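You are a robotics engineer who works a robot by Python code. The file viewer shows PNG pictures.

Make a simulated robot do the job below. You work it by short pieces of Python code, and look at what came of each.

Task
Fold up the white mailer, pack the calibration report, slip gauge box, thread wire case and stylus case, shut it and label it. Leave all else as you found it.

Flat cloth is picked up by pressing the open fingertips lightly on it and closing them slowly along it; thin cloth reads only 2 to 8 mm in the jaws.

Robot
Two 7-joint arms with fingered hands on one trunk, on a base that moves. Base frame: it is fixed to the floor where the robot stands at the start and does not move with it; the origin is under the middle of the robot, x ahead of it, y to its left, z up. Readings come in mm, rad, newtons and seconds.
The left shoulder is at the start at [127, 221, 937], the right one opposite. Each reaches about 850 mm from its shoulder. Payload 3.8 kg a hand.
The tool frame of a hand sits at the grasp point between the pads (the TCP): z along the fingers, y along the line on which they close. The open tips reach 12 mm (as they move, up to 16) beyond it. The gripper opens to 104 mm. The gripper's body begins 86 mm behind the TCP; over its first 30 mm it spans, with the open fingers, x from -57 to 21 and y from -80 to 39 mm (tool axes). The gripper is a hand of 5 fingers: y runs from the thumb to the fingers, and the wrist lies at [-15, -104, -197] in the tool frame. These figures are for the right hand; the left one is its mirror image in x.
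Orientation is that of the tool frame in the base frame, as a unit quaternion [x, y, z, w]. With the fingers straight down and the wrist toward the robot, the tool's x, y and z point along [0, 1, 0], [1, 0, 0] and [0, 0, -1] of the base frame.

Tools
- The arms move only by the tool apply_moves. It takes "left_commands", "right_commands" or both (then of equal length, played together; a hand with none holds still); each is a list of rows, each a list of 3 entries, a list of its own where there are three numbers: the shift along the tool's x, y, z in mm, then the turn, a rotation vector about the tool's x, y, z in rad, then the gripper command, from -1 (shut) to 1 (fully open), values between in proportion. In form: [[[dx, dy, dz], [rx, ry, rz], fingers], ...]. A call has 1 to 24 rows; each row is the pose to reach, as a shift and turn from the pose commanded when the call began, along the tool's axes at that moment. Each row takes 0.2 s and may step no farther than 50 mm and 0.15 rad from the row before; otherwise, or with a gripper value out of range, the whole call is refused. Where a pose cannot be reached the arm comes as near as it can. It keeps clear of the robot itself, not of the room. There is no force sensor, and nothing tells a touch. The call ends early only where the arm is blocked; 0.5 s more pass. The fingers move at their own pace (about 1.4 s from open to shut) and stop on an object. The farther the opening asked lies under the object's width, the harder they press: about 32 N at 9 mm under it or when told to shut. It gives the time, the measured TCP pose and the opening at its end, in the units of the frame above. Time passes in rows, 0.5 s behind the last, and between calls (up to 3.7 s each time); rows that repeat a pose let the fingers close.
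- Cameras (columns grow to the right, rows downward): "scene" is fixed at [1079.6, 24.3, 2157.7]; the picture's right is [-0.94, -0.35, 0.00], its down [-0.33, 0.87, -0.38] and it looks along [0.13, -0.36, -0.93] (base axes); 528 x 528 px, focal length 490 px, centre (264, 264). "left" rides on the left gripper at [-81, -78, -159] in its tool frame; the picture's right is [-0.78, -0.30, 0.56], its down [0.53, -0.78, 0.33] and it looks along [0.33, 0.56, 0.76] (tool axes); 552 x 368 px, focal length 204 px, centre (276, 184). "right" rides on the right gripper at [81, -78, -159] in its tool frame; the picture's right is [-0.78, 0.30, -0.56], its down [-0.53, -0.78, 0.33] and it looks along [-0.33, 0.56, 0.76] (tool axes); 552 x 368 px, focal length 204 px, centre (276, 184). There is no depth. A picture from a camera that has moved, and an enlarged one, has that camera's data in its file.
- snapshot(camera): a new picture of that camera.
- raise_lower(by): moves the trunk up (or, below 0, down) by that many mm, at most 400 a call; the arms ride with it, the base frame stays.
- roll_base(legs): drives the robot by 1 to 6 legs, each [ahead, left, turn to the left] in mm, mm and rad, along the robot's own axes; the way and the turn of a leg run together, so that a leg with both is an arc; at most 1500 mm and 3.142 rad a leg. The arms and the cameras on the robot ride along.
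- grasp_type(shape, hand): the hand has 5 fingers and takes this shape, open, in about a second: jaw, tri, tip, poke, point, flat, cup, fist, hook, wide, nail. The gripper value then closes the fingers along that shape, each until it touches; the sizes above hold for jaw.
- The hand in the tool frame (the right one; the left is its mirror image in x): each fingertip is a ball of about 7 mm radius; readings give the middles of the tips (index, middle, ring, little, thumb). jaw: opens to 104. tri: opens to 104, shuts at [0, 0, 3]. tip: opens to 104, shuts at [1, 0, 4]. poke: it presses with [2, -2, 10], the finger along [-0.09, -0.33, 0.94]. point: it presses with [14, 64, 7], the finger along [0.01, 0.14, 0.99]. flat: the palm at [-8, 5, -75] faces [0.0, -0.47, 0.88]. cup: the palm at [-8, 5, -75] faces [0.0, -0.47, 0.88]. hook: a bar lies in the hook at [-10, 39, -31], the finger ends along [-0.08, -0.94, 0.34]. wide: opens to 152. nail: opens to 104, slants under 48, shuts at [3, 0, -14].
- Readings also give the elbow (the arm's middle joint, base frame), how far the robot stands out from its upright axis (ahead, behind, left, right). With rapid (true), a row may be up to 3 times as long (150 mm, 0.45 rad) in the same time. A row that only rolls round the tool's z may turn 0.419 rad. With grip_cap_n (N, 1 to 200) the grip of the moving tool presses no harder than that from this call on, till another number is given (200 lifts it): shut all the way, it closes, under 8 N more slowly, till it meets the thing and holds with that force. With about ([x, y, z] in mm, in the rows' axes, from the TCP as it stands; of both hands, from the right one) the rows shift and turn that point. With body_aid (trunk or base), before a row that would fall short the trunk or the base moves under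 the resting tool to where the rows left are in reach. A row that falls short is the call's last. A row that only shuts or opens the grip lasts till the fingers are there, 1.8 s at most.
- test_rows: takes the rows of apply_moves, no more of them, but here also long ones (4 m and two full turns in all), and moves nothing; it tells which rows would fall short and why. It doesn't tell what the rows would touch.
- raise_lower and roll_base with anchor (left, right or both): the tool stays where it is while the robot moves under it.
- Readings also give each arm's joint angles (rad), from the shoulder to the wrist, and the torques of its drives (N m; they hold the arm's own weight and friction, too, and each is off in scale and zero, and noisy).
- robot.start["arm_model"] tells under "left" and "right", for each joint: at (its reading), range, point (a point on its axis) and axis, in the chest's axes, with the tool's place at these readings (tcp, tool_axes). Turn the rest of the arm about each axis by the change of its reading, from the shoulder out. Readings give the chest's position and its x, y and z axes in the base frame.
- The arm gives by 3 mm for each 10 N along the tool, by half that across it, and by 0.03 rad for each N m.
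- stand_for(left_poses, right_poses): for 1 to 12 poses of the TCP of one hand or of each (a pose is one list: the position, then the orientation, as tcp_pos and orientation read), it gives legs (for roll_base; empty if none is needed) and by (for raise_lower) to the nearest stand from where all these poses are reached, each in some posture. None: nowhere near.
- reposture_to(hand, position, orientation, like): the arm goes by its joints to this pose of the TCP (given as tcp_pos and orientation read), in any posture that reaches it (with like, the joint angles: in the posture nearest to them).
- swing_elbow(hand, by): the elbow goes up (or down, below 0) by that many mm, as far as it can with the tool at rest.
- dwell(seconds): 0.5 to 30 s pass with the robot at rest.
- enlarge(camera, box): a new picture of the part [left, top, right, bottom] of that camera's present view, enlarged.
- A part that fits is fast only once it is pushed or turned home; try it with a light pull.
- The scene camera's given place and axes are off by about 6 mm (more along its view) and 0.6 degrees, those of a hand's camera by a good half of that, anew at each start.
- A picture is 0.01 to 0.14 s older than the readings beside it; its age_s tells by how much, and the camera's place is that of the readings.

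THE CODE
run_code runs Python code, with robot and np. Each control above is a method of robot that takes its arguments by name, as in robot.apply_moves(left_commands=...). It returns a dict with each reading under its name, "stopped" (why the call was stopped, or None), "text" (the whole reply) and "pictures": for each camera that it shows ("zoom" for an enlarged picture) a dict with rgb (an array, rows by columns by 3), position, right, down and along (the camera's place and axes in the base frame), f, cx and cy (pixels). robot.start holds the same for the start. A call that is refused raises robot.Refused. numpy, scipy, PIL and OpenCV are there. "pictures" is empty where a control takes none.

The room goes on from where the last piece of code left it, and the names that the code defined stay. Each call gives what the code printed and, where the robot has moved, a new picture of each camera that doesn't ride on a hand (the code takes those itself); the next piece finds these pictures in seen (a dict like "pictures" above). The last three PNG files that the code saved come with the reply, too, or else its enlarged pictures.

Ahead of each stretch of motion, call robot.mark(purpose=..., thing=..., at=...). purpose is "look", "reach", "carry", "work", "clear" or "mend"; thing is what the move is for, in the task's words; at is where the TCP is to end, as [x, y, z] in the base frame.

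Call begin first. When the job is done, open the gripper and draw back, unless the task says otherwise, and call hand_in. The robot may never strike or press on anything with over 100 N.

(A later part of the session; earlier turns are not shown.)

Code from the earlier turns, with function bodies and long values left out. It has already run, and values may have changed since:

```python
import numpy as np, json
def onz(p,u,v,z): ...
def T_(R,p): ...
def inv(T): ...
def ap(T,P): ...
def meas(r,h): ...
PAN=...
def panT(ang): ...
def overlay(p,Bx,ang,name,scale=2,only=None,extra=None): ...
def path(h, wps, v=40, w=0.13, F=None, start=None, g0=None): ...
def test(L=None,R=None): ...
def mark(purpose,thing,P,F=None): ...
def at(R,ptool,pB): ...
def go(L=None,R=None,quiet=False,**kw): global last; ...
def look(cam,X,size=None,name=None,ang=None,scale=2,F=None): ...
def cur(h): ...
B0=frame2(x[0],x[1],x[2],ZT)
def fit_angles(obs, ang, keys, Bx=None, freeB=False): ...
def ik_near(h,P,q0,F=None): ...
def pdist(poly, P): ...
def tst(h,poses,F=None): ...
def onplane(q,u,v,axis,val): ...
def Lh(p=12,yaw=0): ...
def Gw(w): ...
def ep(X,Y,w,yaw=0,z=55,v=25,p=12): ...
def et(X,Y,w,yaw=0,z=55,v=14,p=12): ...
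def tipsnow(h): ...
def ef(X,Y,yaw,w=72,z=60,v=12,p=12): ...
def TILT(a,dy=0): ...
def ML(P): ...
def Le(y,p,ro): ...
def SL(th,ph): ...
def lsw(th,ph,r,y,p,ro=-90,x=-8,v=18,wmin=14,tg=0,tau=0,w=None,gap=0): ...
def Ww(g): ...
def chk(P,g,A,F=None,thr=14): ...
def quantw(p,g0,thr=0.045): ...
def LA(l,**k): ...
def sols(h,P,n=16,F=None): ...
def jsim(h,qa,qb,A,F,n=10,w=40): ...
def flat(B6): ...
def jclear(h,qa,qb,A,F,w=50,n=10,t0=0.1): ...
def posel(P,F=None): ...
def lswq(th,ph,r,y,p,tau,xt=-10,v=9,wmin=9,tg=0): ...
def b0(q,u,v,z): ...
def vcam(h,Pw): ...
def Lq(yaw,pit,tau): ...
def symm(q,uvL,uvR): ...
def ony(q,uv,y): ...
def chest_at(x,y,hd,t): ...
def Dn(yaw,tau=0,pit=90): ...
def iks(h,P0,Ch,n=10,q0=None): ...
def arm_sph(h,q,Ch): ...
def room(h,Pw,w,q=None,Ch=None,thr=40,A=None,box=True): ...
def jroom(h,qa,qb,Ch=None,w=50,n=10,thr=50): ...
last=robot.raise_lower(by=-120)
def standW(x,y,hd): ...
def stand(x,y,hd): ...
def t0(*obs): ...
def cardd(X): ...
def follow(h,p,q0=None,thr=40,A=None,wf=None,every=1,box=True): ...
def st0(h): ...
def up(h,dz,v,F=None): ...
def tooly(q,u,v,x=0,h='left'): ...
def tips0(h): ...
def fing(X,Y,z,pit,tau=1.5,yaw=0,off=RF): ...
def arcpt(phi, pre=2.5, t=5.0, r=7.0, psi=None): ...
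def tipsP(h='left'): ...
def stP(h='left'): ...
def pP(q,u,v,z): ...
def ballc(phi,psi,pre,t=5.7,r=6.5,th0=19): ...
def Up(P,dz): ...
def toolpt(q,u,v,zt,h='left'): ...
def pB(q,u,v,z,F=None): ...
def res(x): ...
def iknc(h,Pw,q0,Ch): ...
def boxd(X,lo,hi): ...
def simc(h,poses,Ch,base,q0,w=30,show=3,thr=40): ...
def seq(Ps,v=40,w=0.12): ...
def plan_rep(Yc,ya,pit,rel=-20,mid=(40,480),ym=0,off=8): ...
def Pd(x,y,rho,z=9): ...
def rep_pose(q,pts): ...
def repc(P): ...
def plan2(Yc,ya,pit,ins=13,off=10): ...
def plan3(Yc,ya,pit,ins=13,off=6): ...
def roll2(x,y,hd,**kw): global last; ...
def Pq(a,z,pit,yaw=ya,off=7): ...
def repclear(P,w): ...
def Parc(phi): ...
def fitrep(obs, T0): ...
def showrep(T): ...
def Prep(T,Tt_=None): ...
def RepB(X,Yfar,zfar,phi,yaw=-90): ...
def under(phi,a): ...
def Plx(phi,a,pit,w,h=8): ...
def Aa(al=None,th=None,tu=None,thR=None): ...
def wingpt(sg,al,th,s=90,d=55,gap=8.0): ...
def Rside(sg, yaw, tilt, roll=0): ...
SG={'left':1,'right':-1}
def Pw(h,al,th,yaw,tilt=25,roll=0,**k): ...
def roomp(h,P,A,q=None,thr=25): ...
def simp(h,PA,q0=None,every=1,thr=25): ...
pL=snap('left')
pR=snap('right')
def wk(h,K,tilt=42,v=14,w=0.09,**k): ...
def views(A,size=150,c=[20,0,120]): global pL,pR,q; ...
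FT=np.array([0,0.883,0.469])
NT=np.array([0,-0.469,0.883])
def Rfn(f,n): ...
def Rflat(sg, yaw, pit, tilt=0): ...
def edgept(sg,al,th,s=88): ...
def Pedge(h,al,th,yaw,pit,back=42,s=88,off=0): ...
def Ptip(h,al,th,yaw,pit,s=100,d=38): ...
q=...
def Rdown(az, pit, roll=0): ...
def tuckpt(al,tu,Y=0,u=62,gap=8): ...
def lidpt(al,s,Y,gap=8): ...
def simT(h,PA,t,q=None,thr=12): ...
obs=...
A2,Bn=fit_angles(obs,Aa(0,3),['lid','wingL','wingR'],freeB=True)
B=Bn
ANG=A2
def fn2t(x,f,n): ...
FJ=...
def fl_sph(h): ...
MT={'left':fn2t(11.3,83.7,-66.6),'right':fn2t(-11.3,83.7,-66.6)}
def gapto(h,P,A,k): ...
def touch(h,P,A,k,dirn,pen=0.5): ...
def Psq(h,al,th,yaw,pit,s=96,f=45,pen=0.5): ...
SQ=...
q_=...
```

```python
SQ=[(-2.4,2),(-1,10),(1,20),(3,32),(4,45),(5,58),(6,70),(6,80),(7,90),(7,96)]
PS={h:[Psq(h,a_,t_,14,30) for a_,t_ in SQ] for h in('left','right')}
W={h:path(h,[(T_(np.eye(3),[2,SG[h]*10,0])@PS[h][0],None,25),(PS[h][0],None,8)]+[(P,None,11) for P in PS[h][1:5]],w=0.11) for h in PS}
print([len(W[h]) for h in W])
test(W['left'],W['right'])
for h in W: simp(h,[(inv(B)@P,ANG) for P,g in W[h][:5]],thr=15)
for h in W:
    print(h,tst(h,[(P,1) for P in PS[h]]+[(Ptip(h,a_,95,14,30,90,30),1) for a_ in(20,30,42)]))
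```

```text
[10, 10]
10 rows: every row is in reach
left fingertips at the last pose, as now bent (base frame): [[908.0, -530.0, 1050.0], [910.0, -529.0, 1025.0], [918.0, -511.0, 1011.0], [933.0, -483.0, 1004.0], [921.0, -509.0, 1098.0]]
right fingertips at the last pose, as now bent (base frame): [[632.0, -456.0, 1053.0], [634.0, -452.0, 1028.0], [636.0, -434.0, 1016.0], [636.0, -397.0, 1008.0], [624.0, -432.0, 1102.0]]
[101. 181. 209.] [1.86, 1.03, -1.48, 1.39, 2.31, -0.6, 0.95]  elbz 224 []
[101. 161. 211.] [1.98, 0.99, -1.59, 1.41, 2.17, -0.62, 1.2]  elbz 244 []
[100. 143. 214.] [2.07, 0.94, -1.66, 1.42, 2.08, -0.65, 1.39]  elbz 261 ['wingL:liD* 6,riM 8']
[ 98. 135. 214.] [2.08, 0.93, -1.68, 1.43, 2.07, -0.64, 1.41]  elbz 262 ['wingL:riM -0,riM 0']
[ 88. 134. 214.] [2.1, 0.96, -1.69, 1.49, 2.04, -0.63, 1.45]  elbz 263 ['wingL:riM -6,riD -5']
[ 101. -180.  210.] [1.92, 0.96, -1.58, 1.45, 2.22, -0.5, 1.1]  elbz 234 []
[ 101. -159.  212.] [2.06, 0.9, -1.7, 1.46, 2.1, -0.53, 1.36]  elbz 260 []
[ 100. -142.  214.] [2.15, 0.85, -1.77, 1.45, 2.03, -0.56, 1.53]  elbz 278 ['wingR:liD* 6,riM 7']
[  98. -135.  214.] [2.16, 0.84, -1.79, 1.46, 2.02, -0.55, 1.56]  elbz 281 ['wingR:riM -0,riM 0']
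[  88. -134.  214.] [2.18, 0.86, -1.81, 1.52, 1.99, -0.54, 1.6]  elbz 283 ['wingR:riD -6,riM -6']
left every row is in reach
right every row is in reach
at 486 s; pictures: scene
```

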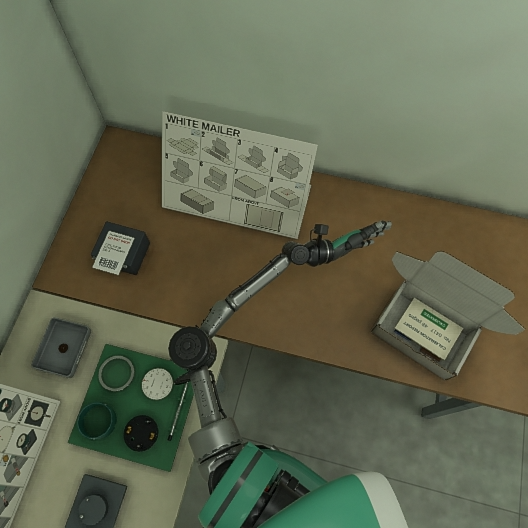

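```python
def inw(h,P,d): return T_(np.eye(3),[0,-SG[h]*d,0])@P
W={h:path(h,[(T_(np.eye(3),[2,SG[h]*10,0])@PS[h][0],None,25),(inw(h,PS[h][0],2.5),None,7)]+[(inw(h,P,3),None,10) for P in PS[h][1:5]],w=0.11) for h in PS}
mark('work','lid wings of the white mailer',PS['left'][4])
go(W['left'],W['right'])
views(Aa(4,48),size=170,c=[20,20,120])
```

```text
left tcpB [-22.15  96.38 228.1 ] lag [0.19 0.89 2.13] rot [ 1.53 -1.73  5.87] w 96.1 q [2.17, 1.07, -1.76, 1.75, 1.85, -0.57, 1.71] elb [-430.71  437.12  269.3 ]
   tipsB [[61.0, 144.6, 201.3], [58.6, 145.4, 176.7], [41.0, 147.8, 162.4], [7.9, 158.3, 155.8], [36.3, 151.4, 249.3]] 
   tipsT [[-11.3, 96.1, -24.2], [11.3, 105.2, -19.6], [-40.1, 55.8, -46.6]] tau [11.94, -4.99, 9.17, -1.8, 0.38, 0.71, -0.12]
right tcpB [-23.14 -99.01 228.3 ] lag [-0.8  -3.51  2.33] rot [-6.32  0.96 -1.38] w 0.1 q [2.27, 0.95, -1.87, 1.76, 1.78, -0.5, 1.88] elb [-410.44 -469.    291.2 ]
   tipsB [[61.9, -149.3, 202.0], [58.2, -149.2, 176.7], [38.3, -150.5, 164.1], [8.1, -160.4, 156.3], [37.1, -155.5, 250.2]] 
   tipsT [[12.3, 98.1, -26.2], [-11.4, 106.0, -20.7], [41.1, 57.3, -48.2]] tau [12.21, -4.04, 10.03, -1.0, 0.16, 1.3, -0.12]
at 489 s; pictures: scene, a.png, b.png, c.png
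```

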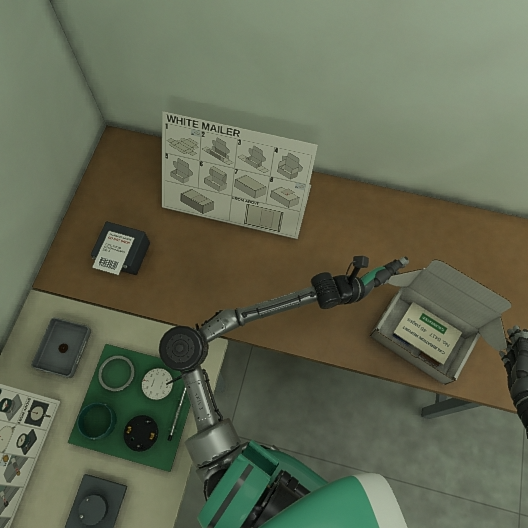

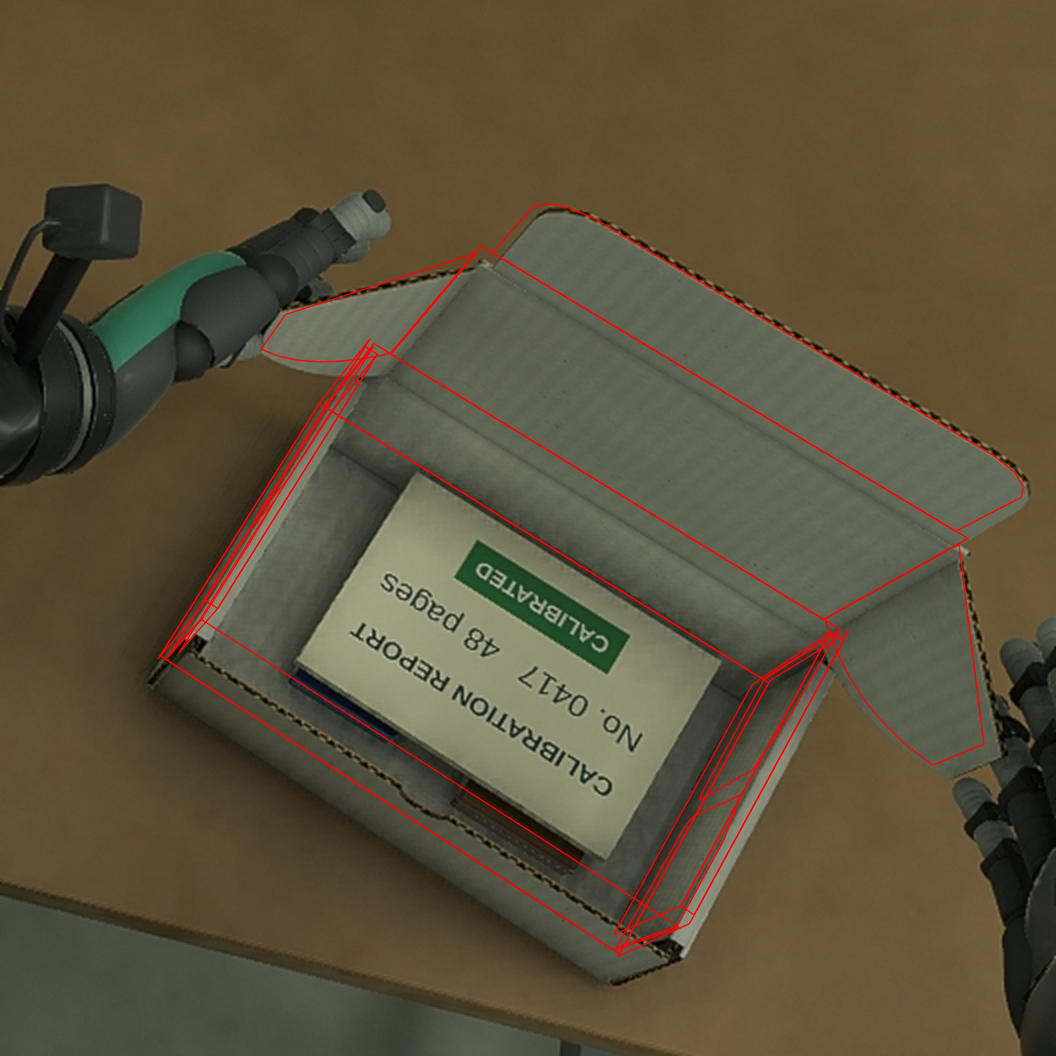

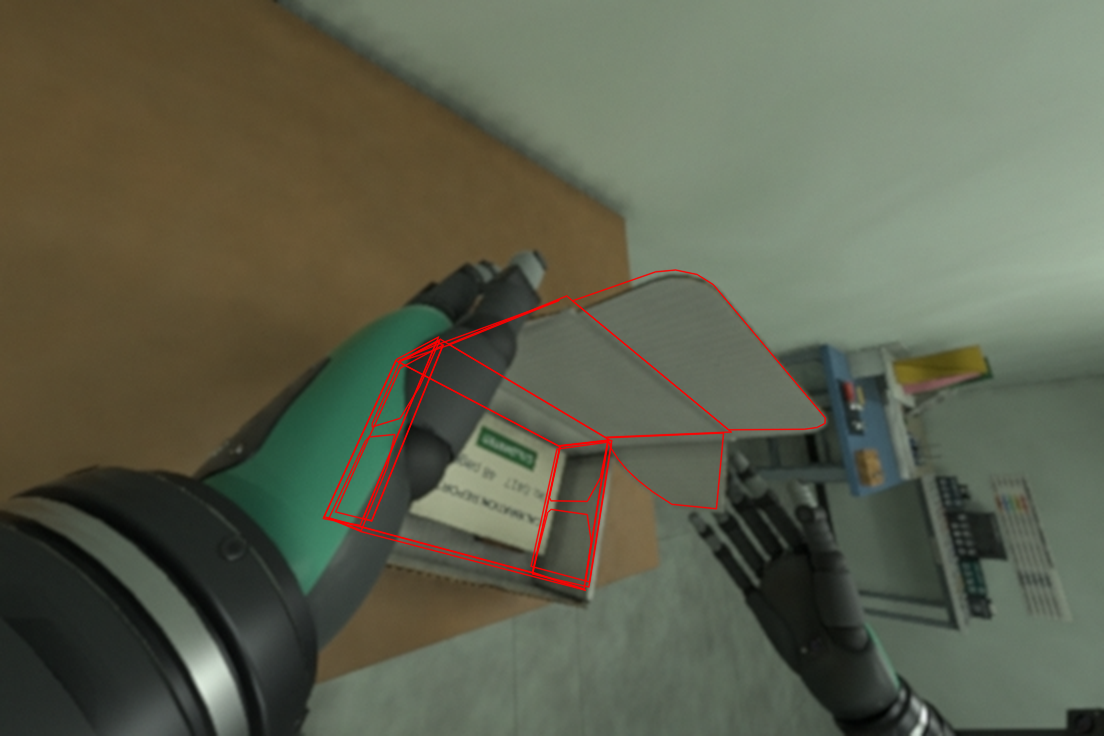

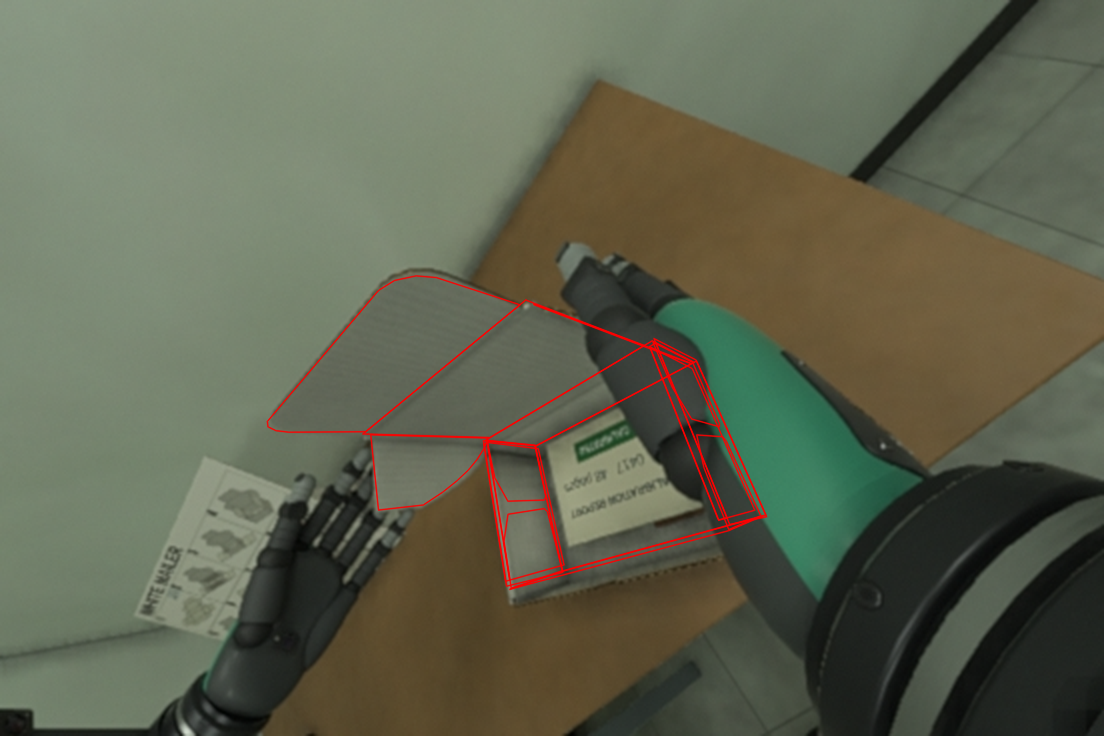

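```python
obs=[(q,'base',(-73,114,-1.5),147,685),(q,'base',(-73,-114,-1.5),613,987),(q,'front',(-153,-110.5),681,961),(q,'back',(153,-110.5),832,659),(q,'lid',(293,102.5),486,261),(q,'lid',(293,-102.5),966,549),(q,'wingL',(261,174),281,308),
(q,'wingR',(261,-174),1001,758),(q,'wingR',(215,-174),951,779),(pL,'wingR',(261,-174),724,511),(pR,'wingL',(261,174),372,510),(pR,'lid',(293,-102.5),527,305),(pL,'lid',(293,102.5),574,311),(pL,'front',(-153,-110.5),590,605),(pR,'front',(-153,110.5),509,605)]
A2,Bn=fit_angles(obs,Aa(0,43),['lid','wingL','wingR'],freeB=True)
overlay(q,Bn,A2,'a.png',2)
qb=look('right',[10,150,175],size=110,name='b.png',scale=2)
qc=look('left',[10,-150,175],size=110,name='c.png',scale=2)
for h,k in(('left','wingL'),('right','wingR')): print(gapto(h,inv(Bn)@meas(last,h),A2,k))
print(ap(inv(B0)@Bn,[[-73,-114,0],[-73,114,0]]))
```

```text
{'lid': np.float64(0.9), 'wingL': np.float64(39.6), 'wingR': np.float64(43.0)} [-12.39  -3.42   0.33] res [0.92 0.81 2.71 1.6  1.65 1.91 1.19 1.63 1.48 1.45 1.44 2.35 4.15 3.67 5.48]
(np.float64(-1.795303903348012), 'riM', array([248.65, 177.18,  -8.85]))
(np.float64(-2.4394806386674937), 'riM', array([ 249.07, -175.56,   -8.69]))
[[-149.8   -74.47    0.  ]
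 [ -71.02  139.49    0.  ]]
at 489 s; pictures: a.png, b.png, c.png
```

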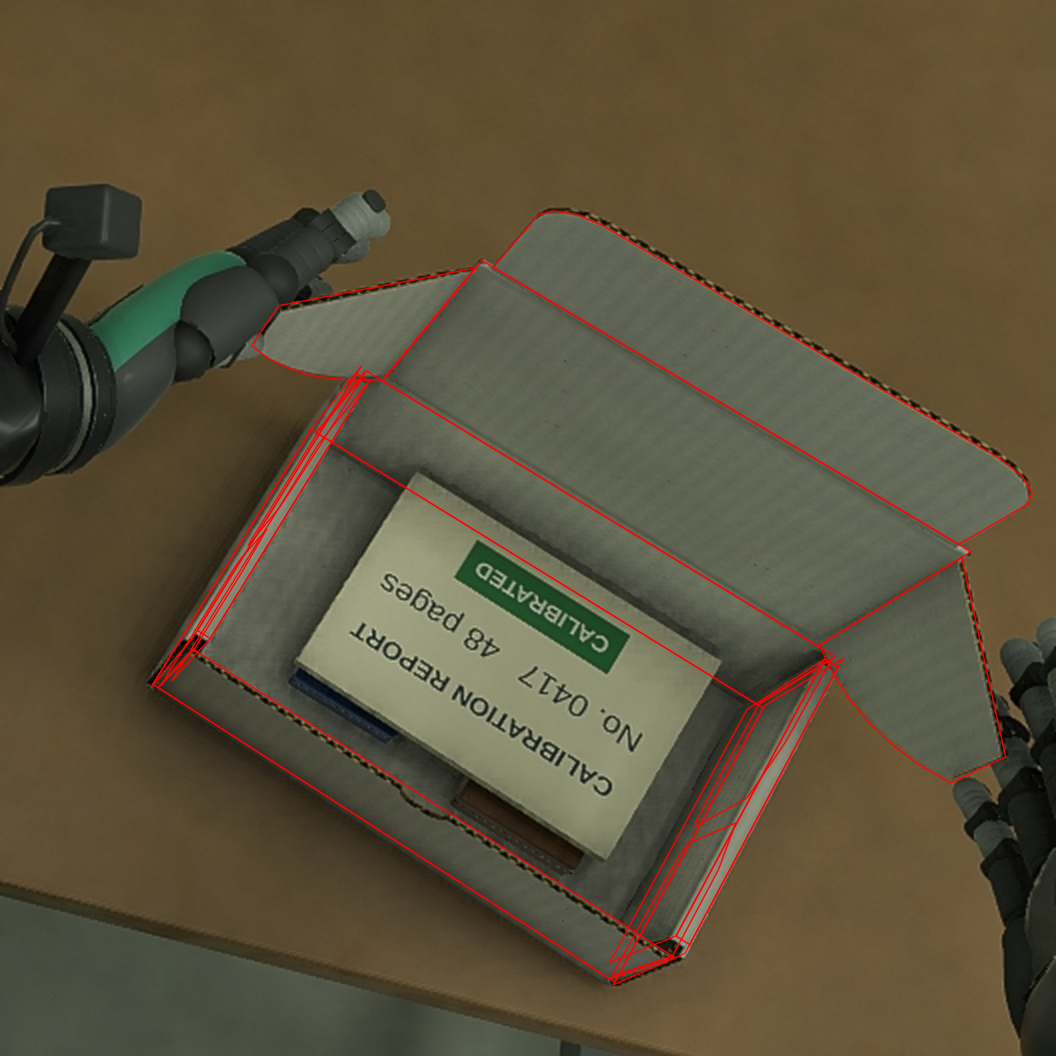

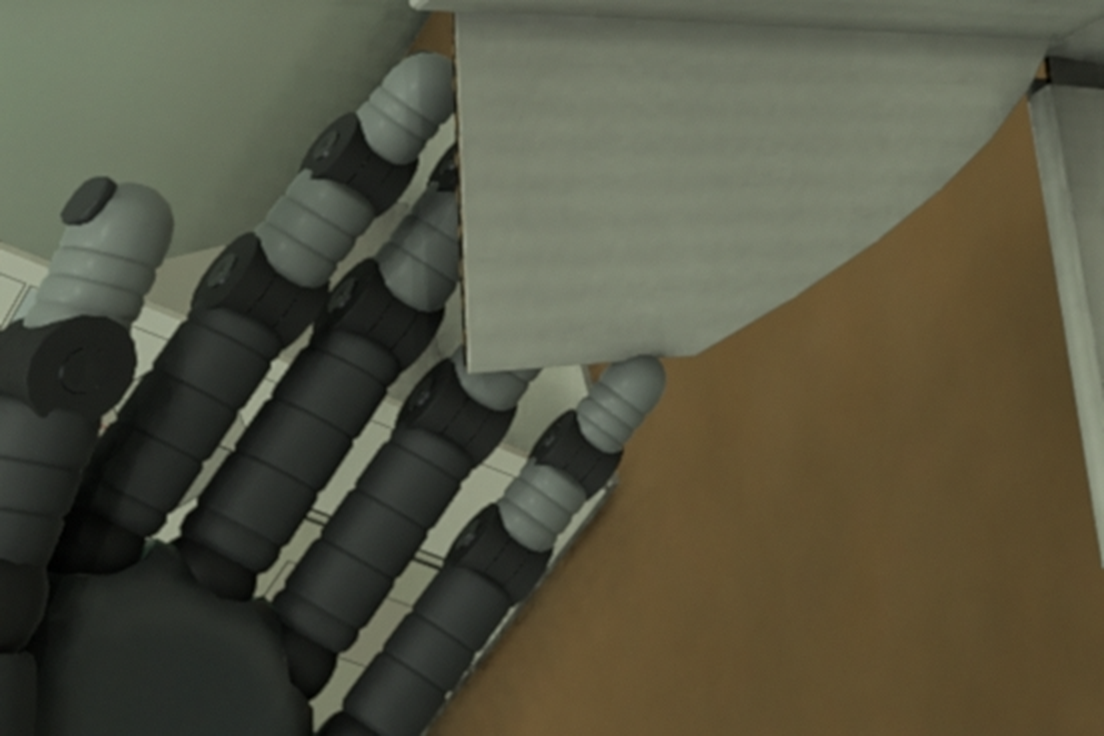

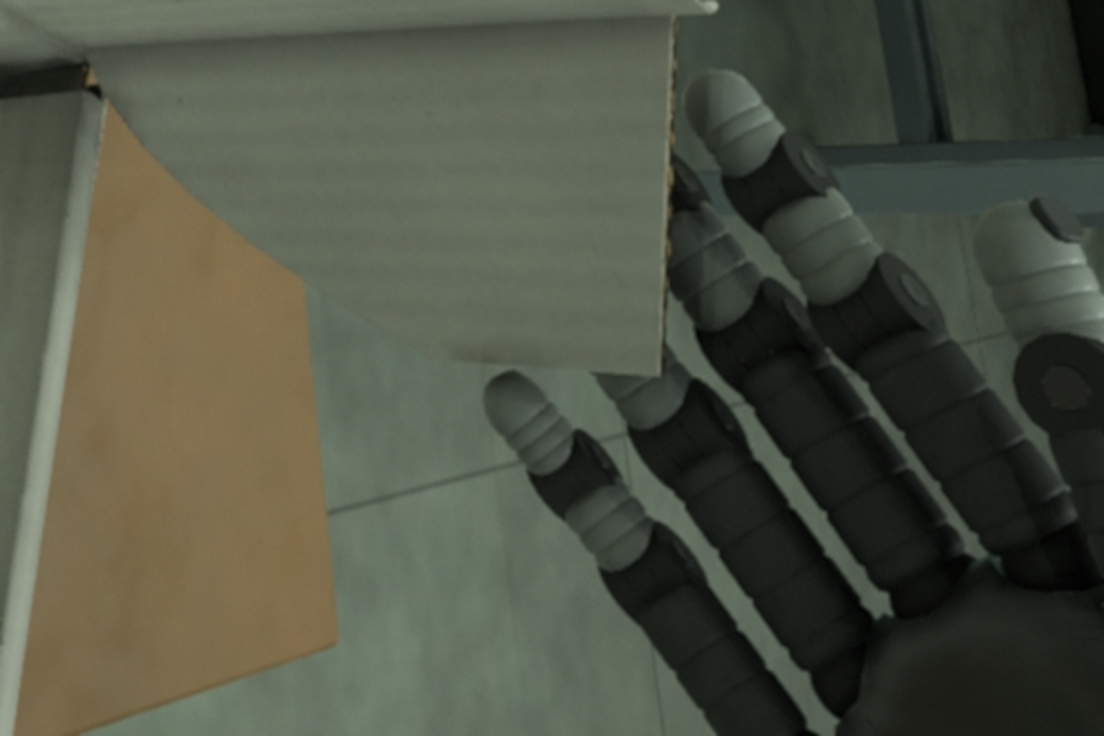

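```python
B=Bn;Bb=inv(B0)@B;ANG=A2
SQ=[(2,52,2),(4,64,4),(5,75,6),(6,86,8),(7,97,8)]
PS={h:[inw(h,T_(np.eye(3),[bx,2,-1.5])@Psq(h,a_,t_,14,30,s=97,f=45),3) for a_,t_,bx in SQ] for h in('left','right')}
for h in PS: print(h,ap(cur(h),MT[h]).round(1),[ap(P,MT[h]).round(1).tolist() for P in PS[h]])
W={h:path(h,[(P,None,8) for P in PS[h]],w=0.11) for h in PS}
print(len(W['left']),len(W['right']))
mark('work','lid wings of the white mailer',PS['left'][-1])
go(W['left'],W['right'])
views(Aa(7,96),size=170,c=[20,20,120])
```

```text
left [ 71.8 146.9 174.4] [[58.0, 139.3, 175.6], [48.7, 128.9, 173.0], [44.2, 120.2, 171.4], [42.3, 112.6, 169.8], [41.1, 107.8, 168.5]]
right [  70.2 -140.9  174.4] [[58.0, -135.3, 175.6], [48.7, -124.9, 173.0], [44.2, -116.2, 171.4], [42.3, -108.6, 169.8], [41.1, -103.8, 168.5]]
7 7
left tcpB [-40.9   60.94 221.8 ] lag [-1.1   1.54  1.72] rot [ 3.61 -5.78 11.09] w 0.0 q [2.26, 1.06, -1.84, 1.91, 1.63, -0.53, 2.01] elb [-418.38  443.73  277.7 ]
   tipsB [[43.1, 111.2, 196.7], [42.4, 112.0, 171.2], [23.2, 113.5, 157.2], [-9.2, 123.2, 149.2], [17.2, 116.2, 243.4]] 
   tipsT [[-12.7, 96.9, -25.8], [9.9, 107.6, -20.6], [-40.1, 55.8, -46.6]] tau [11.79, -5.29, 8.14, -1.51, 0.17, 0.85, -0.09]
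right tcpB [-41.07 -58.27 223.5 ] lag [-1.28 -2.87  3.42] rot [-5.65 -3.6  -4.81] w 0.1 q [2.38, 0.92, -1.98, 1.89, 1.58, -0.45, 2.17] elb [-402.63 -454.2   307.2 ]
   tipsB [[44.1, -109.8, 198.1], [42.8, -109.5, 173.5], [22.4, -111.1, 159.1], [-9.8, -119.7, 151.6], [18.8, -115.0, 245.6]] 
   tipsT [[12.7, 98.3, -27.2], [-9.2, 107.8, -21.3], [41.1, 57.3, -48.2]] tau [11.29, -4.61, 9.04, -0.61, 0.05, 1.27, -0.07]
at 491 s; pictures: scene, a.png, b.png, c.png
```

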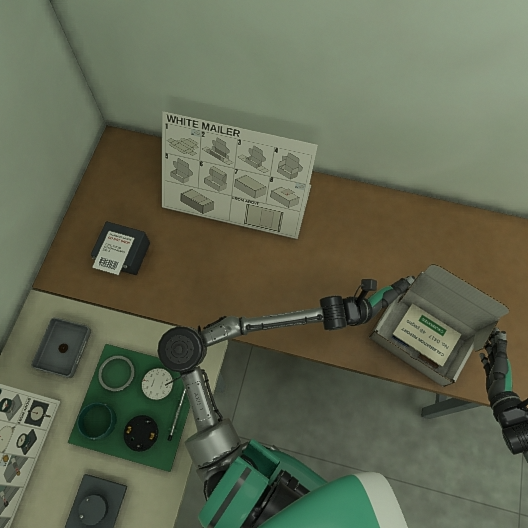

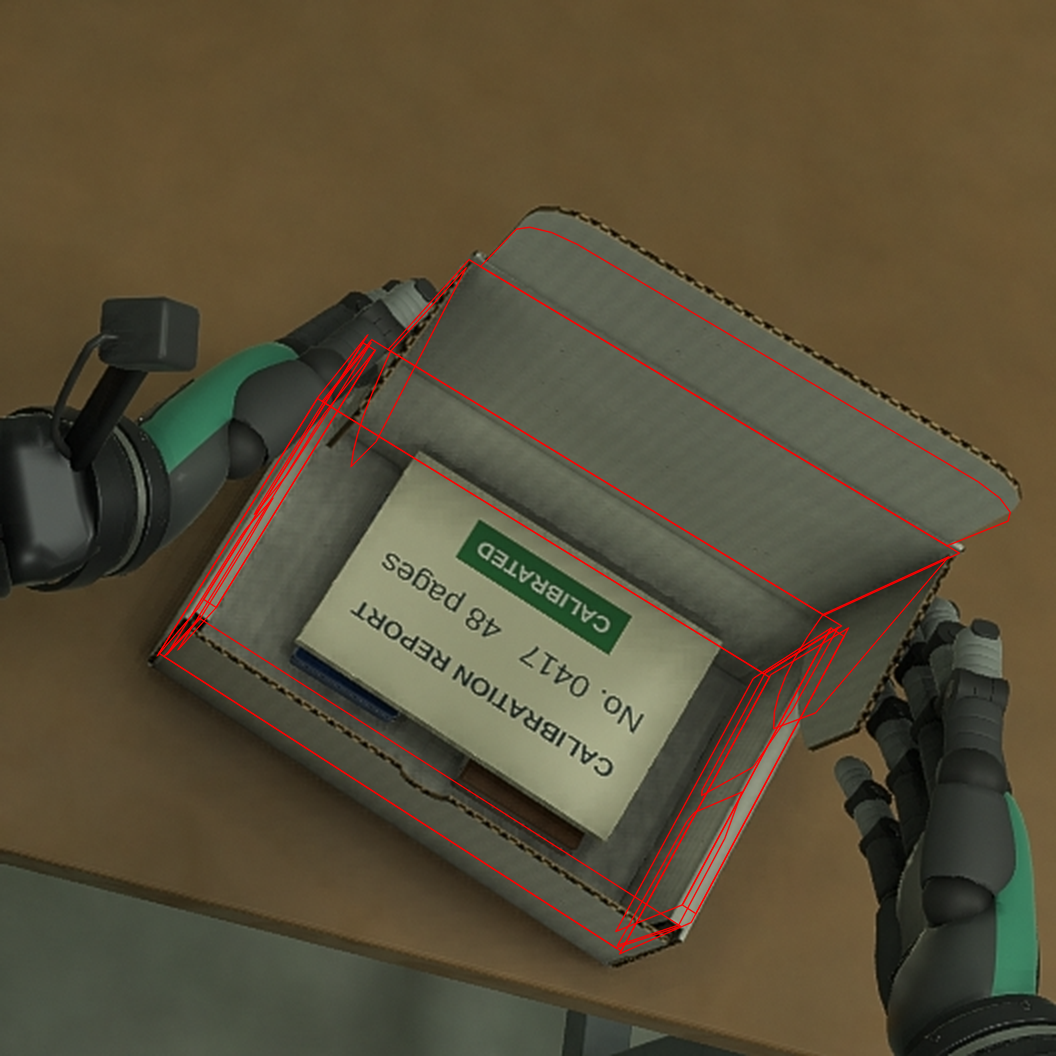

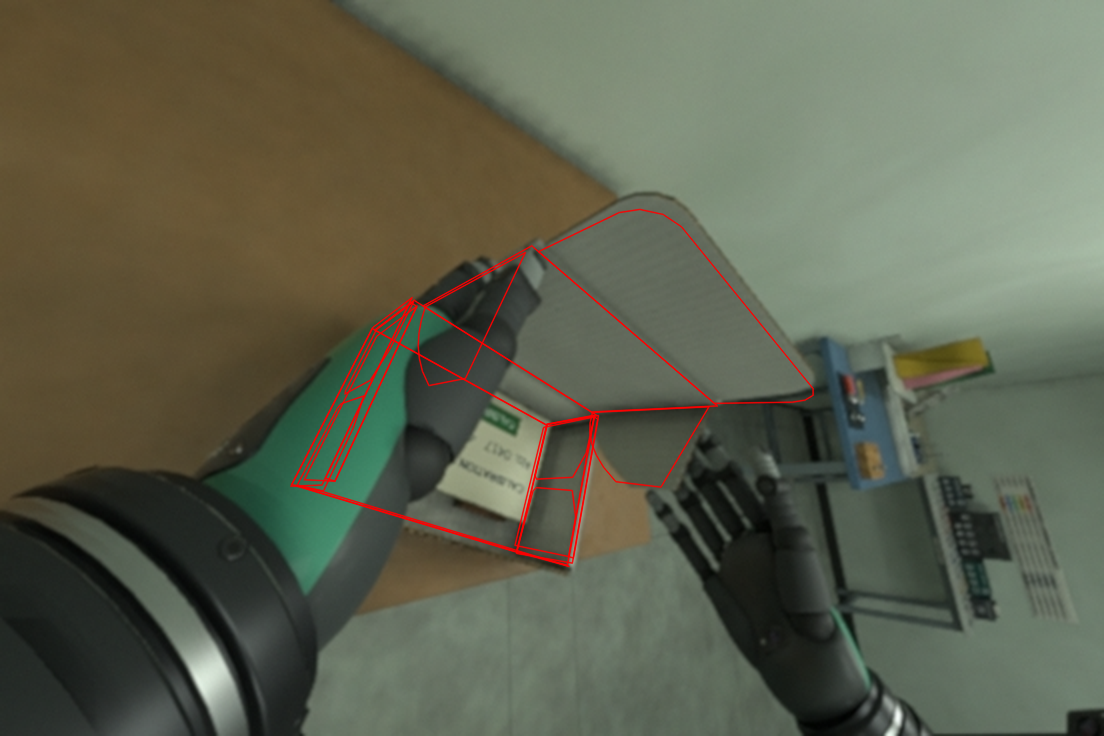

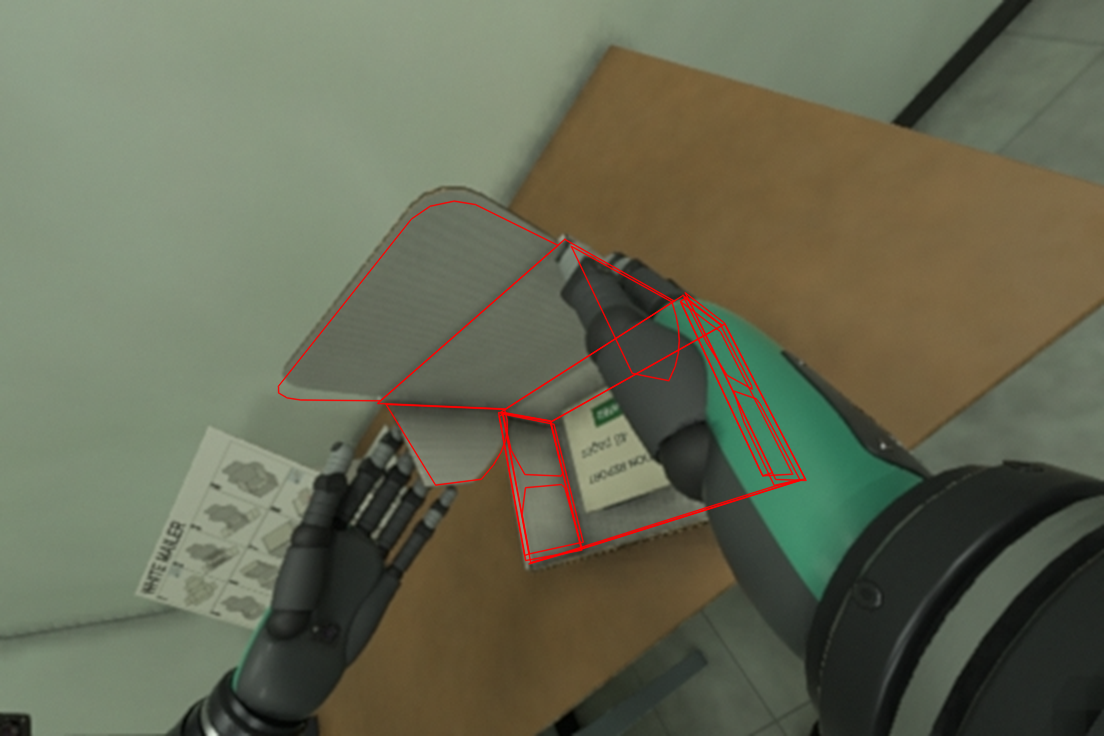

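```python
obs=[(q,'base',(-73,114,-1.5),148,664),(q,'base',(-73,-114,-1.5),612,967),(q,'front',(-153,-110.5),681,943),(q,'lid',(293,102.5,-1),476,254),(q,'lid',(293,-102.5,-1),962,546),(q,'wingL',(261,174,-1.5),364,408),(q,'wingL',(215,174,-1.5),329,446),
(q,'wingR',(261,-174,-1.5),858,732),(q,'wingR',(215,-174,-1.5),809,749),(pL,'wingR',(261,-174),669,486),(pR,'wingL',(261,174),429,483),(pR,'lid',(293,-102.5),563,238),(pL,'lid',(293,102.5),538,243),(pL,'front',(-153,-110.5),572,572),(pR,'front',(-153,110.5),527,569)]
A2,Bn=fit_angles(obs,Aa(2,85),['lid','wingL','wingR'],freeB=True)
overlay(q,Bn,A2,'a.png',2)
qb=look('right',[10,105,175],size=110,name='b.png',scale=2)
qc=look('left',[10,-105,175],size=110,name='c.png',scale=2)
for h,k in(('left','wingL'),('right','wingR')): print(gapto(h,inv(Bn)@meas(last,h),A2,k)); print((ap(inv(panT(A2)[k])@inv(Bn)@meas(last,h),last[h+'_fingertips'])-[153,SG[h]*101.5,0]).round(1).tolist())
```

```text
{'lid': np.float64(3.8), 'wingL': np.float64(88.5), 'wingR': np.float64(87.4)} [-3.91 -0.71 -0.44] res [2.4  1.96 3.12 2.15 2.   4.84 1.83 2.13 0.93 5.12 4.23 2.49 1.61 3.6  2.88]
(np.float64(-1.4308037105403244), 'ixD*', array([266.23, 123.32,  -8.57]))
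[[114.2, 20.8, -10.3], [88.8, 23.0, -10.9], [75.8, 43.0, -11.8], [69.6, 76.1, -20.4], [162.2, 44.3, -14.4]]
(np.float64(-7.0180214760357345), 'ixD*', array([ 267.75, -121.43,   -2.98]))
[[115.4, -18.1, -6.4], [91.0, -20.7, -6.0], [77.7, -41.9, -6.8], [72.0, -74.8, -14.1], [164.3, -40.9, -10.8]]
at 491 s; pictures: a.png, b.png, c.png
```

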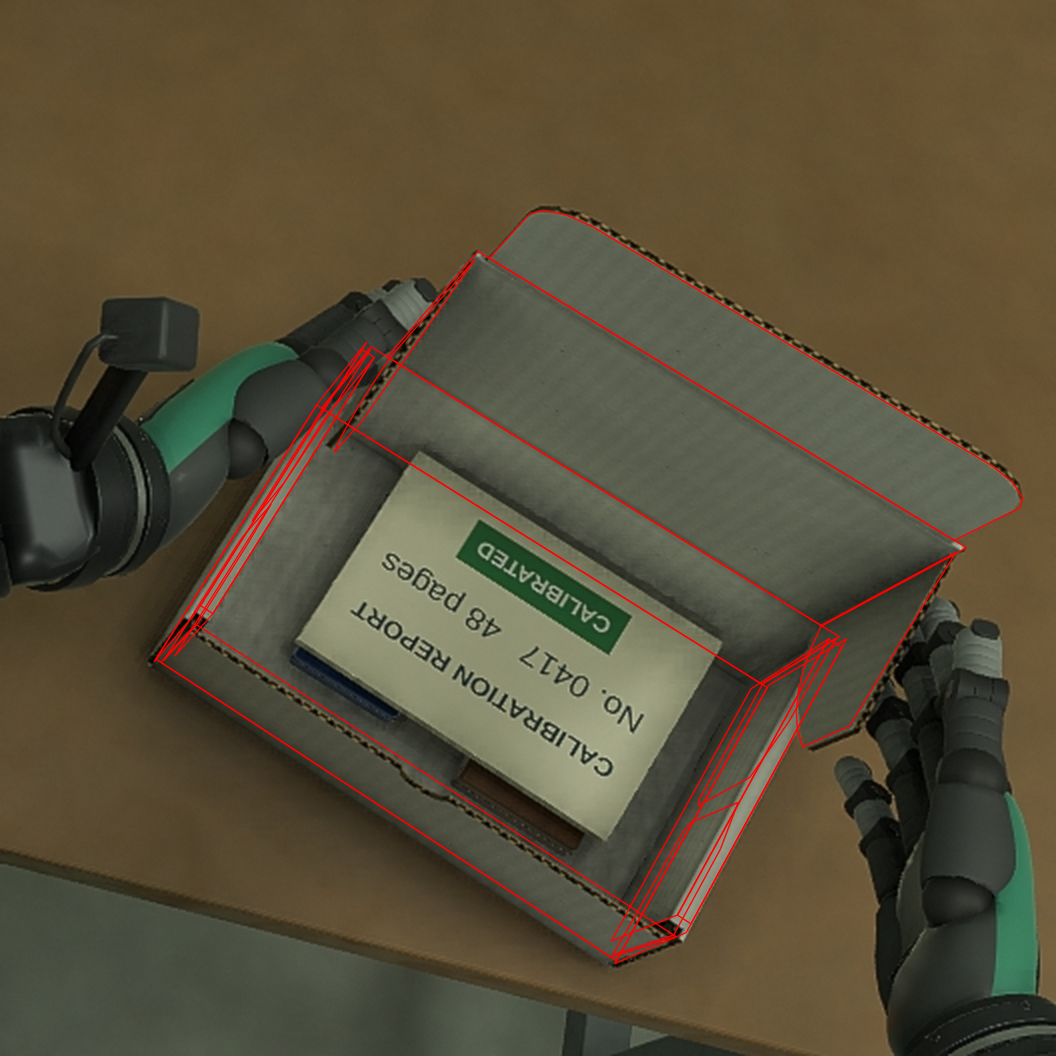

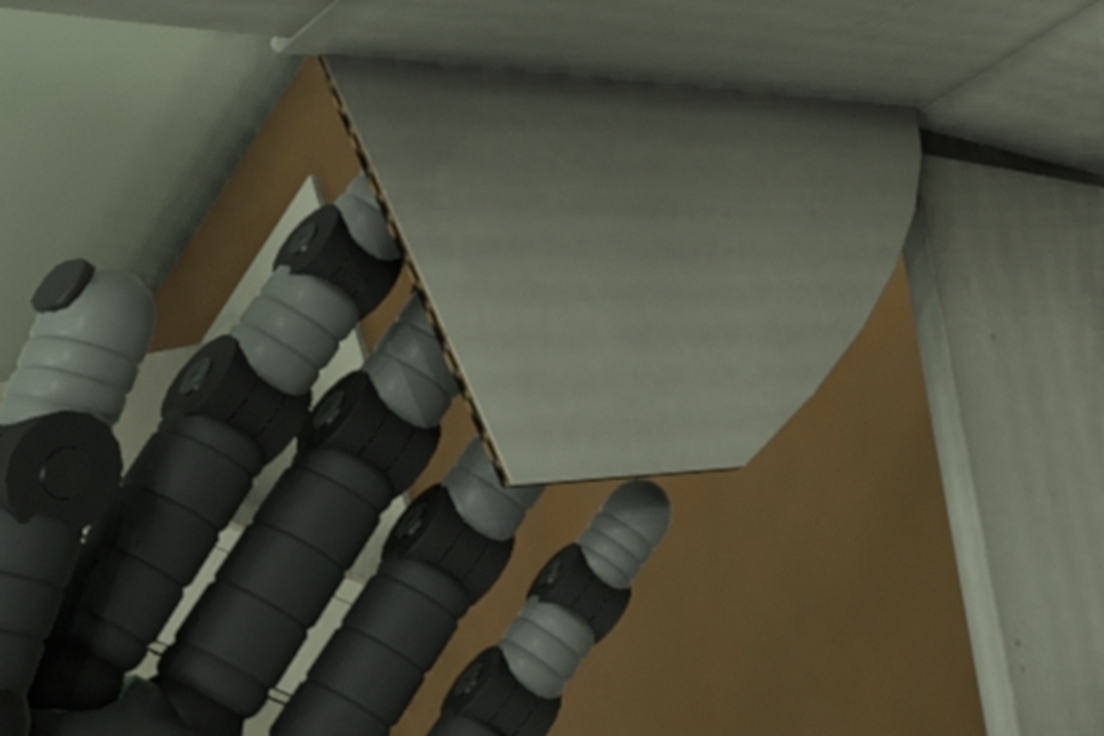

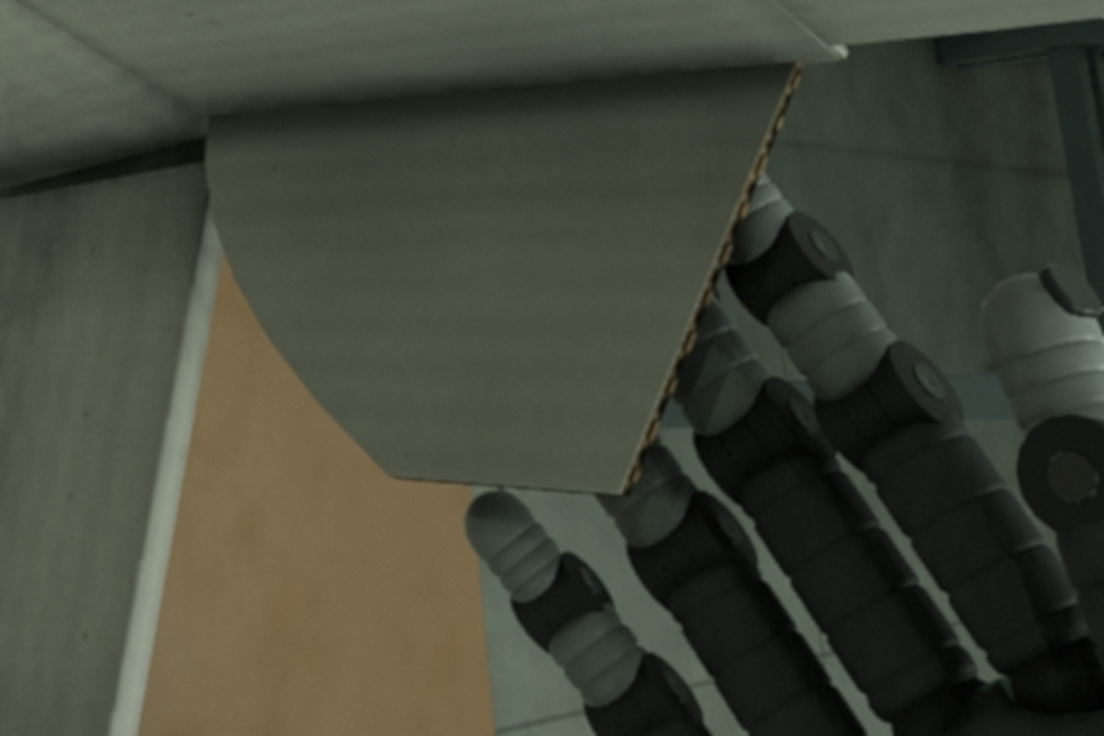

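```python
qa=look('scene',[20,100,150],size=66,name='a.png',scale=2)
qb=look('scene',[20,-100,150],size=66,name='b.png',scale=2)
qc=look('scene',[-75,0,60],size=130,name='c.png',scale=2)
```

```text
at 491 s; pictures: a.png, b.png, c.png
```

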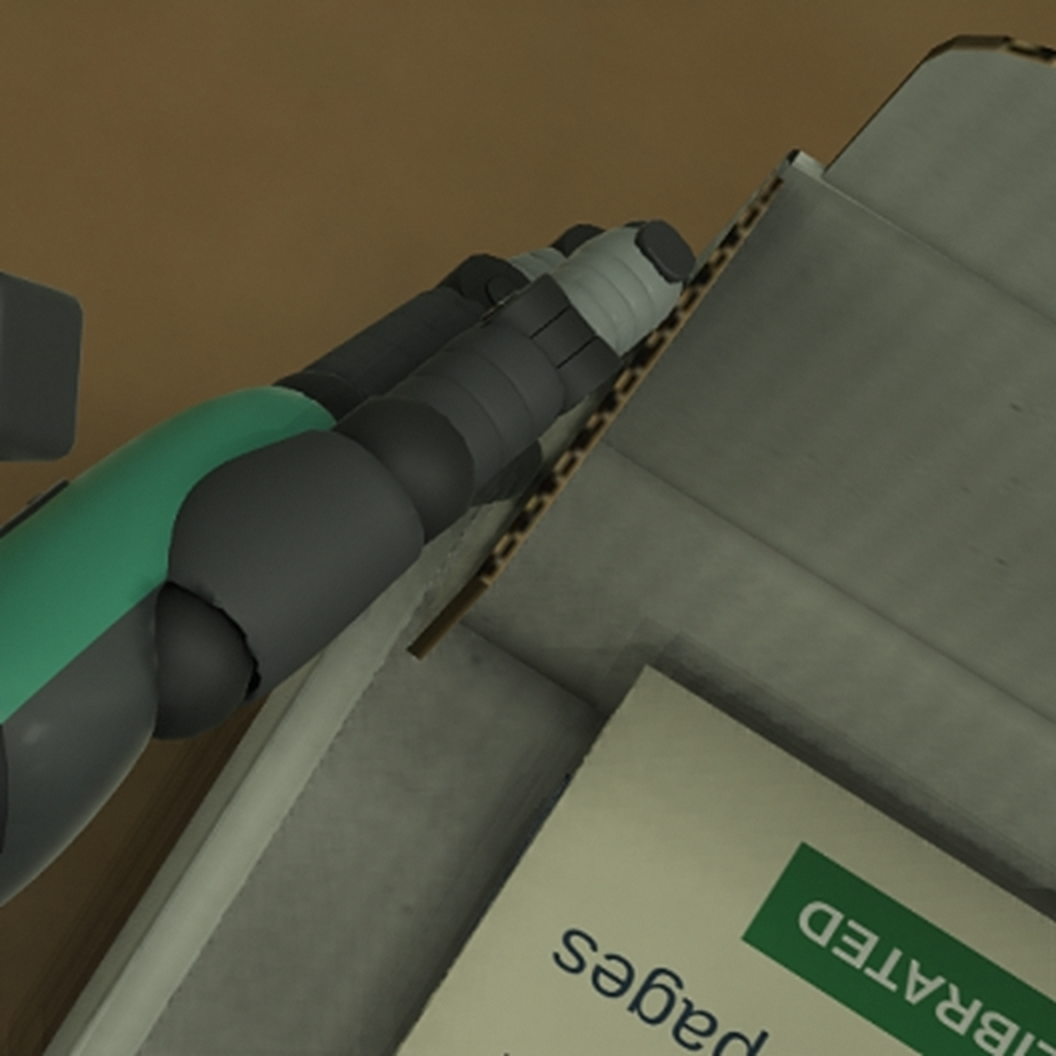

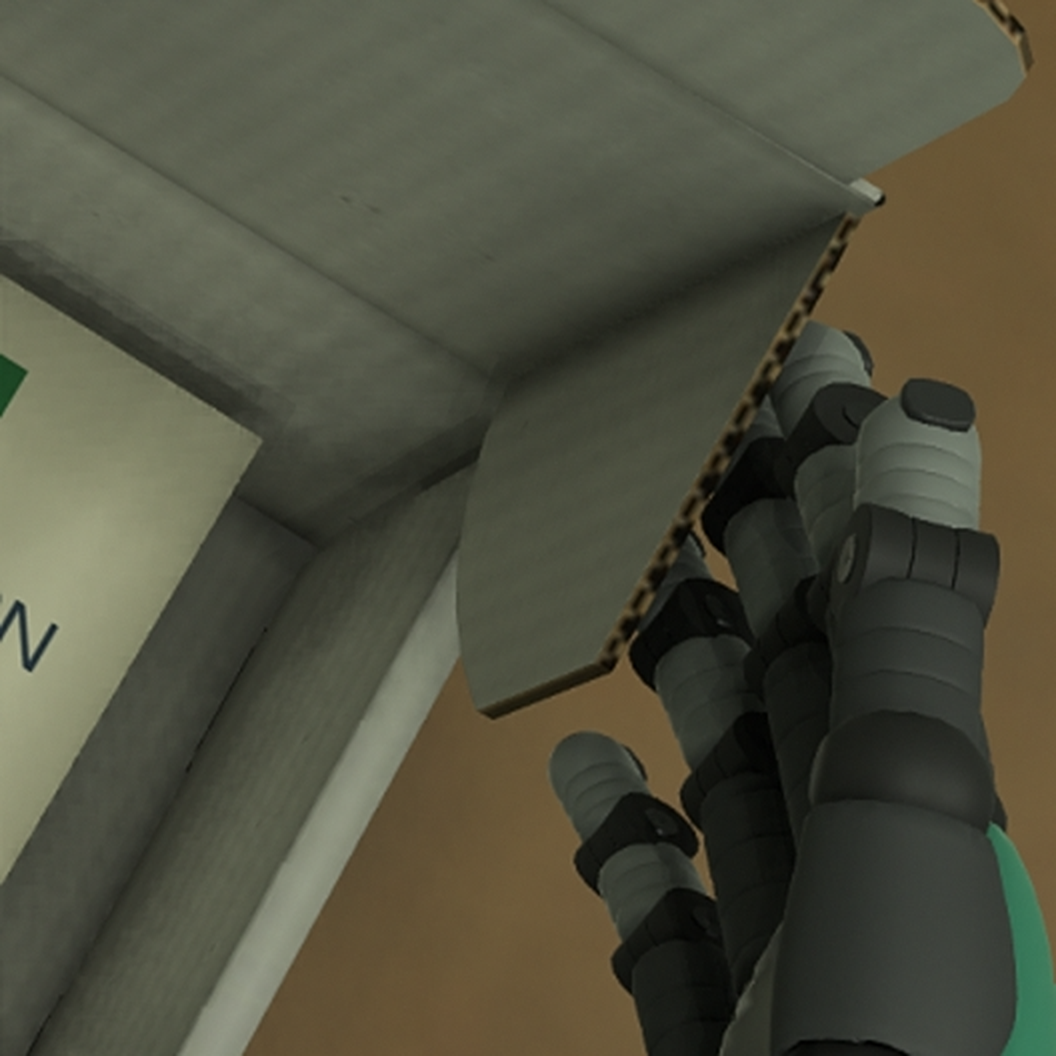

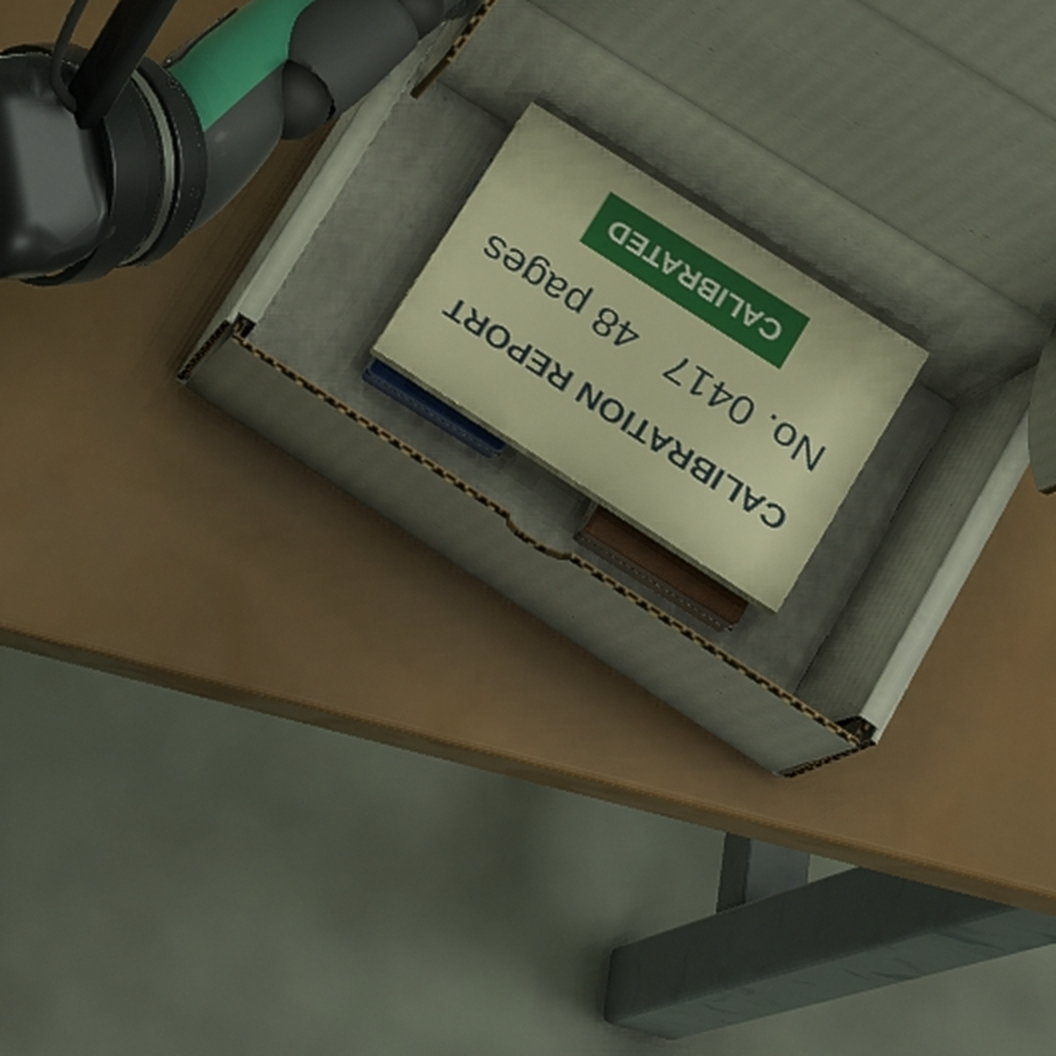

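```python
def pF(qq,u,v,z,F): return ap(inv(F),onz(qq,u/2,v/2,850+z)).round(1)
al=np.radians(3.8)
zz=lambda s,d:82.5+s*np.cos(al)-d*np.sin(al)
for nm,qq,pts in(('L',qa,[(778,183,133.5,1.5),(486,583,108,72.5),(415,652,62,72.5),(797,155,140,-1.5)]),('R',qb,[(852,216,133.5,1.5),(610,663,108,72.5),(486,712,62,72.5),(880,199,140,-1.5)])):
    print(nm,[pF(qq,u,v,zz(s,d),Bn).tolist() for u,v,s,d in pts])
print('wall L in',pF(qa,325,757,84,Bn),pF(qa,135,1050,84,Bn),'out',pF(qa,290,720,84,Bn),pF(qa,80,1040,84,Bn))
print('wall R in',pF(qb,450,570,84,Bn),pF(qb,182,1050,84,Bn),'out',pF(qb,458,660,84,Bn),pF(qb,245,1050,84,Bn))
print('front top',pF(qc,235,335,83,Bn),pF(qc,862,742,83,Bn),'bottom',pF(qc,180,378,0,Bn),pF(qc,785,777,0,Bn))
print('slip',pF(qc,580,540,22,Bn),pF(qc,732,630,22,Bn),'wire',pF(qc,364,378,15,Bn),pF(qc,497,457,15,Bn))
```

```text
L [[63.1, 102.2, 215.6], [-4.7, 105.6, 185.5], [-0.8, 106.5, 139.6], [65.2, 102.4, 222.3]]
R [[63.3, -101.3, 215.6], [-3.6, -108.6, 185.5], [-0.8, -107.8, 139.6], [64.5, -101.9, 222.3]]
wall L in [ -1.1 106.7  84. ] [-62.  107.4  84. ] out [  1.1 114.5  84. ] [-65.7 115.5  84. ]
wall R in [  40.7 -106.2   84. ] [ -52.7 -105.6   84. ] out [  28.2 -113.7   84. ] [ -47.1 -113.6   84. ]
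front top [-79.  110.7  83. ] [ -78.7 -110.    83. ] bottom [-73.7 114.4   0. ] [ -74.3 -113.5    0. ]
slip [-52.1 -18.9  22. ] [-49.5 -73.2  22. ] wire [-43.2  64.8  15. ] [-41.   15.7  15. ]
at 491 s; pictures: none, as the robot has not moved
```

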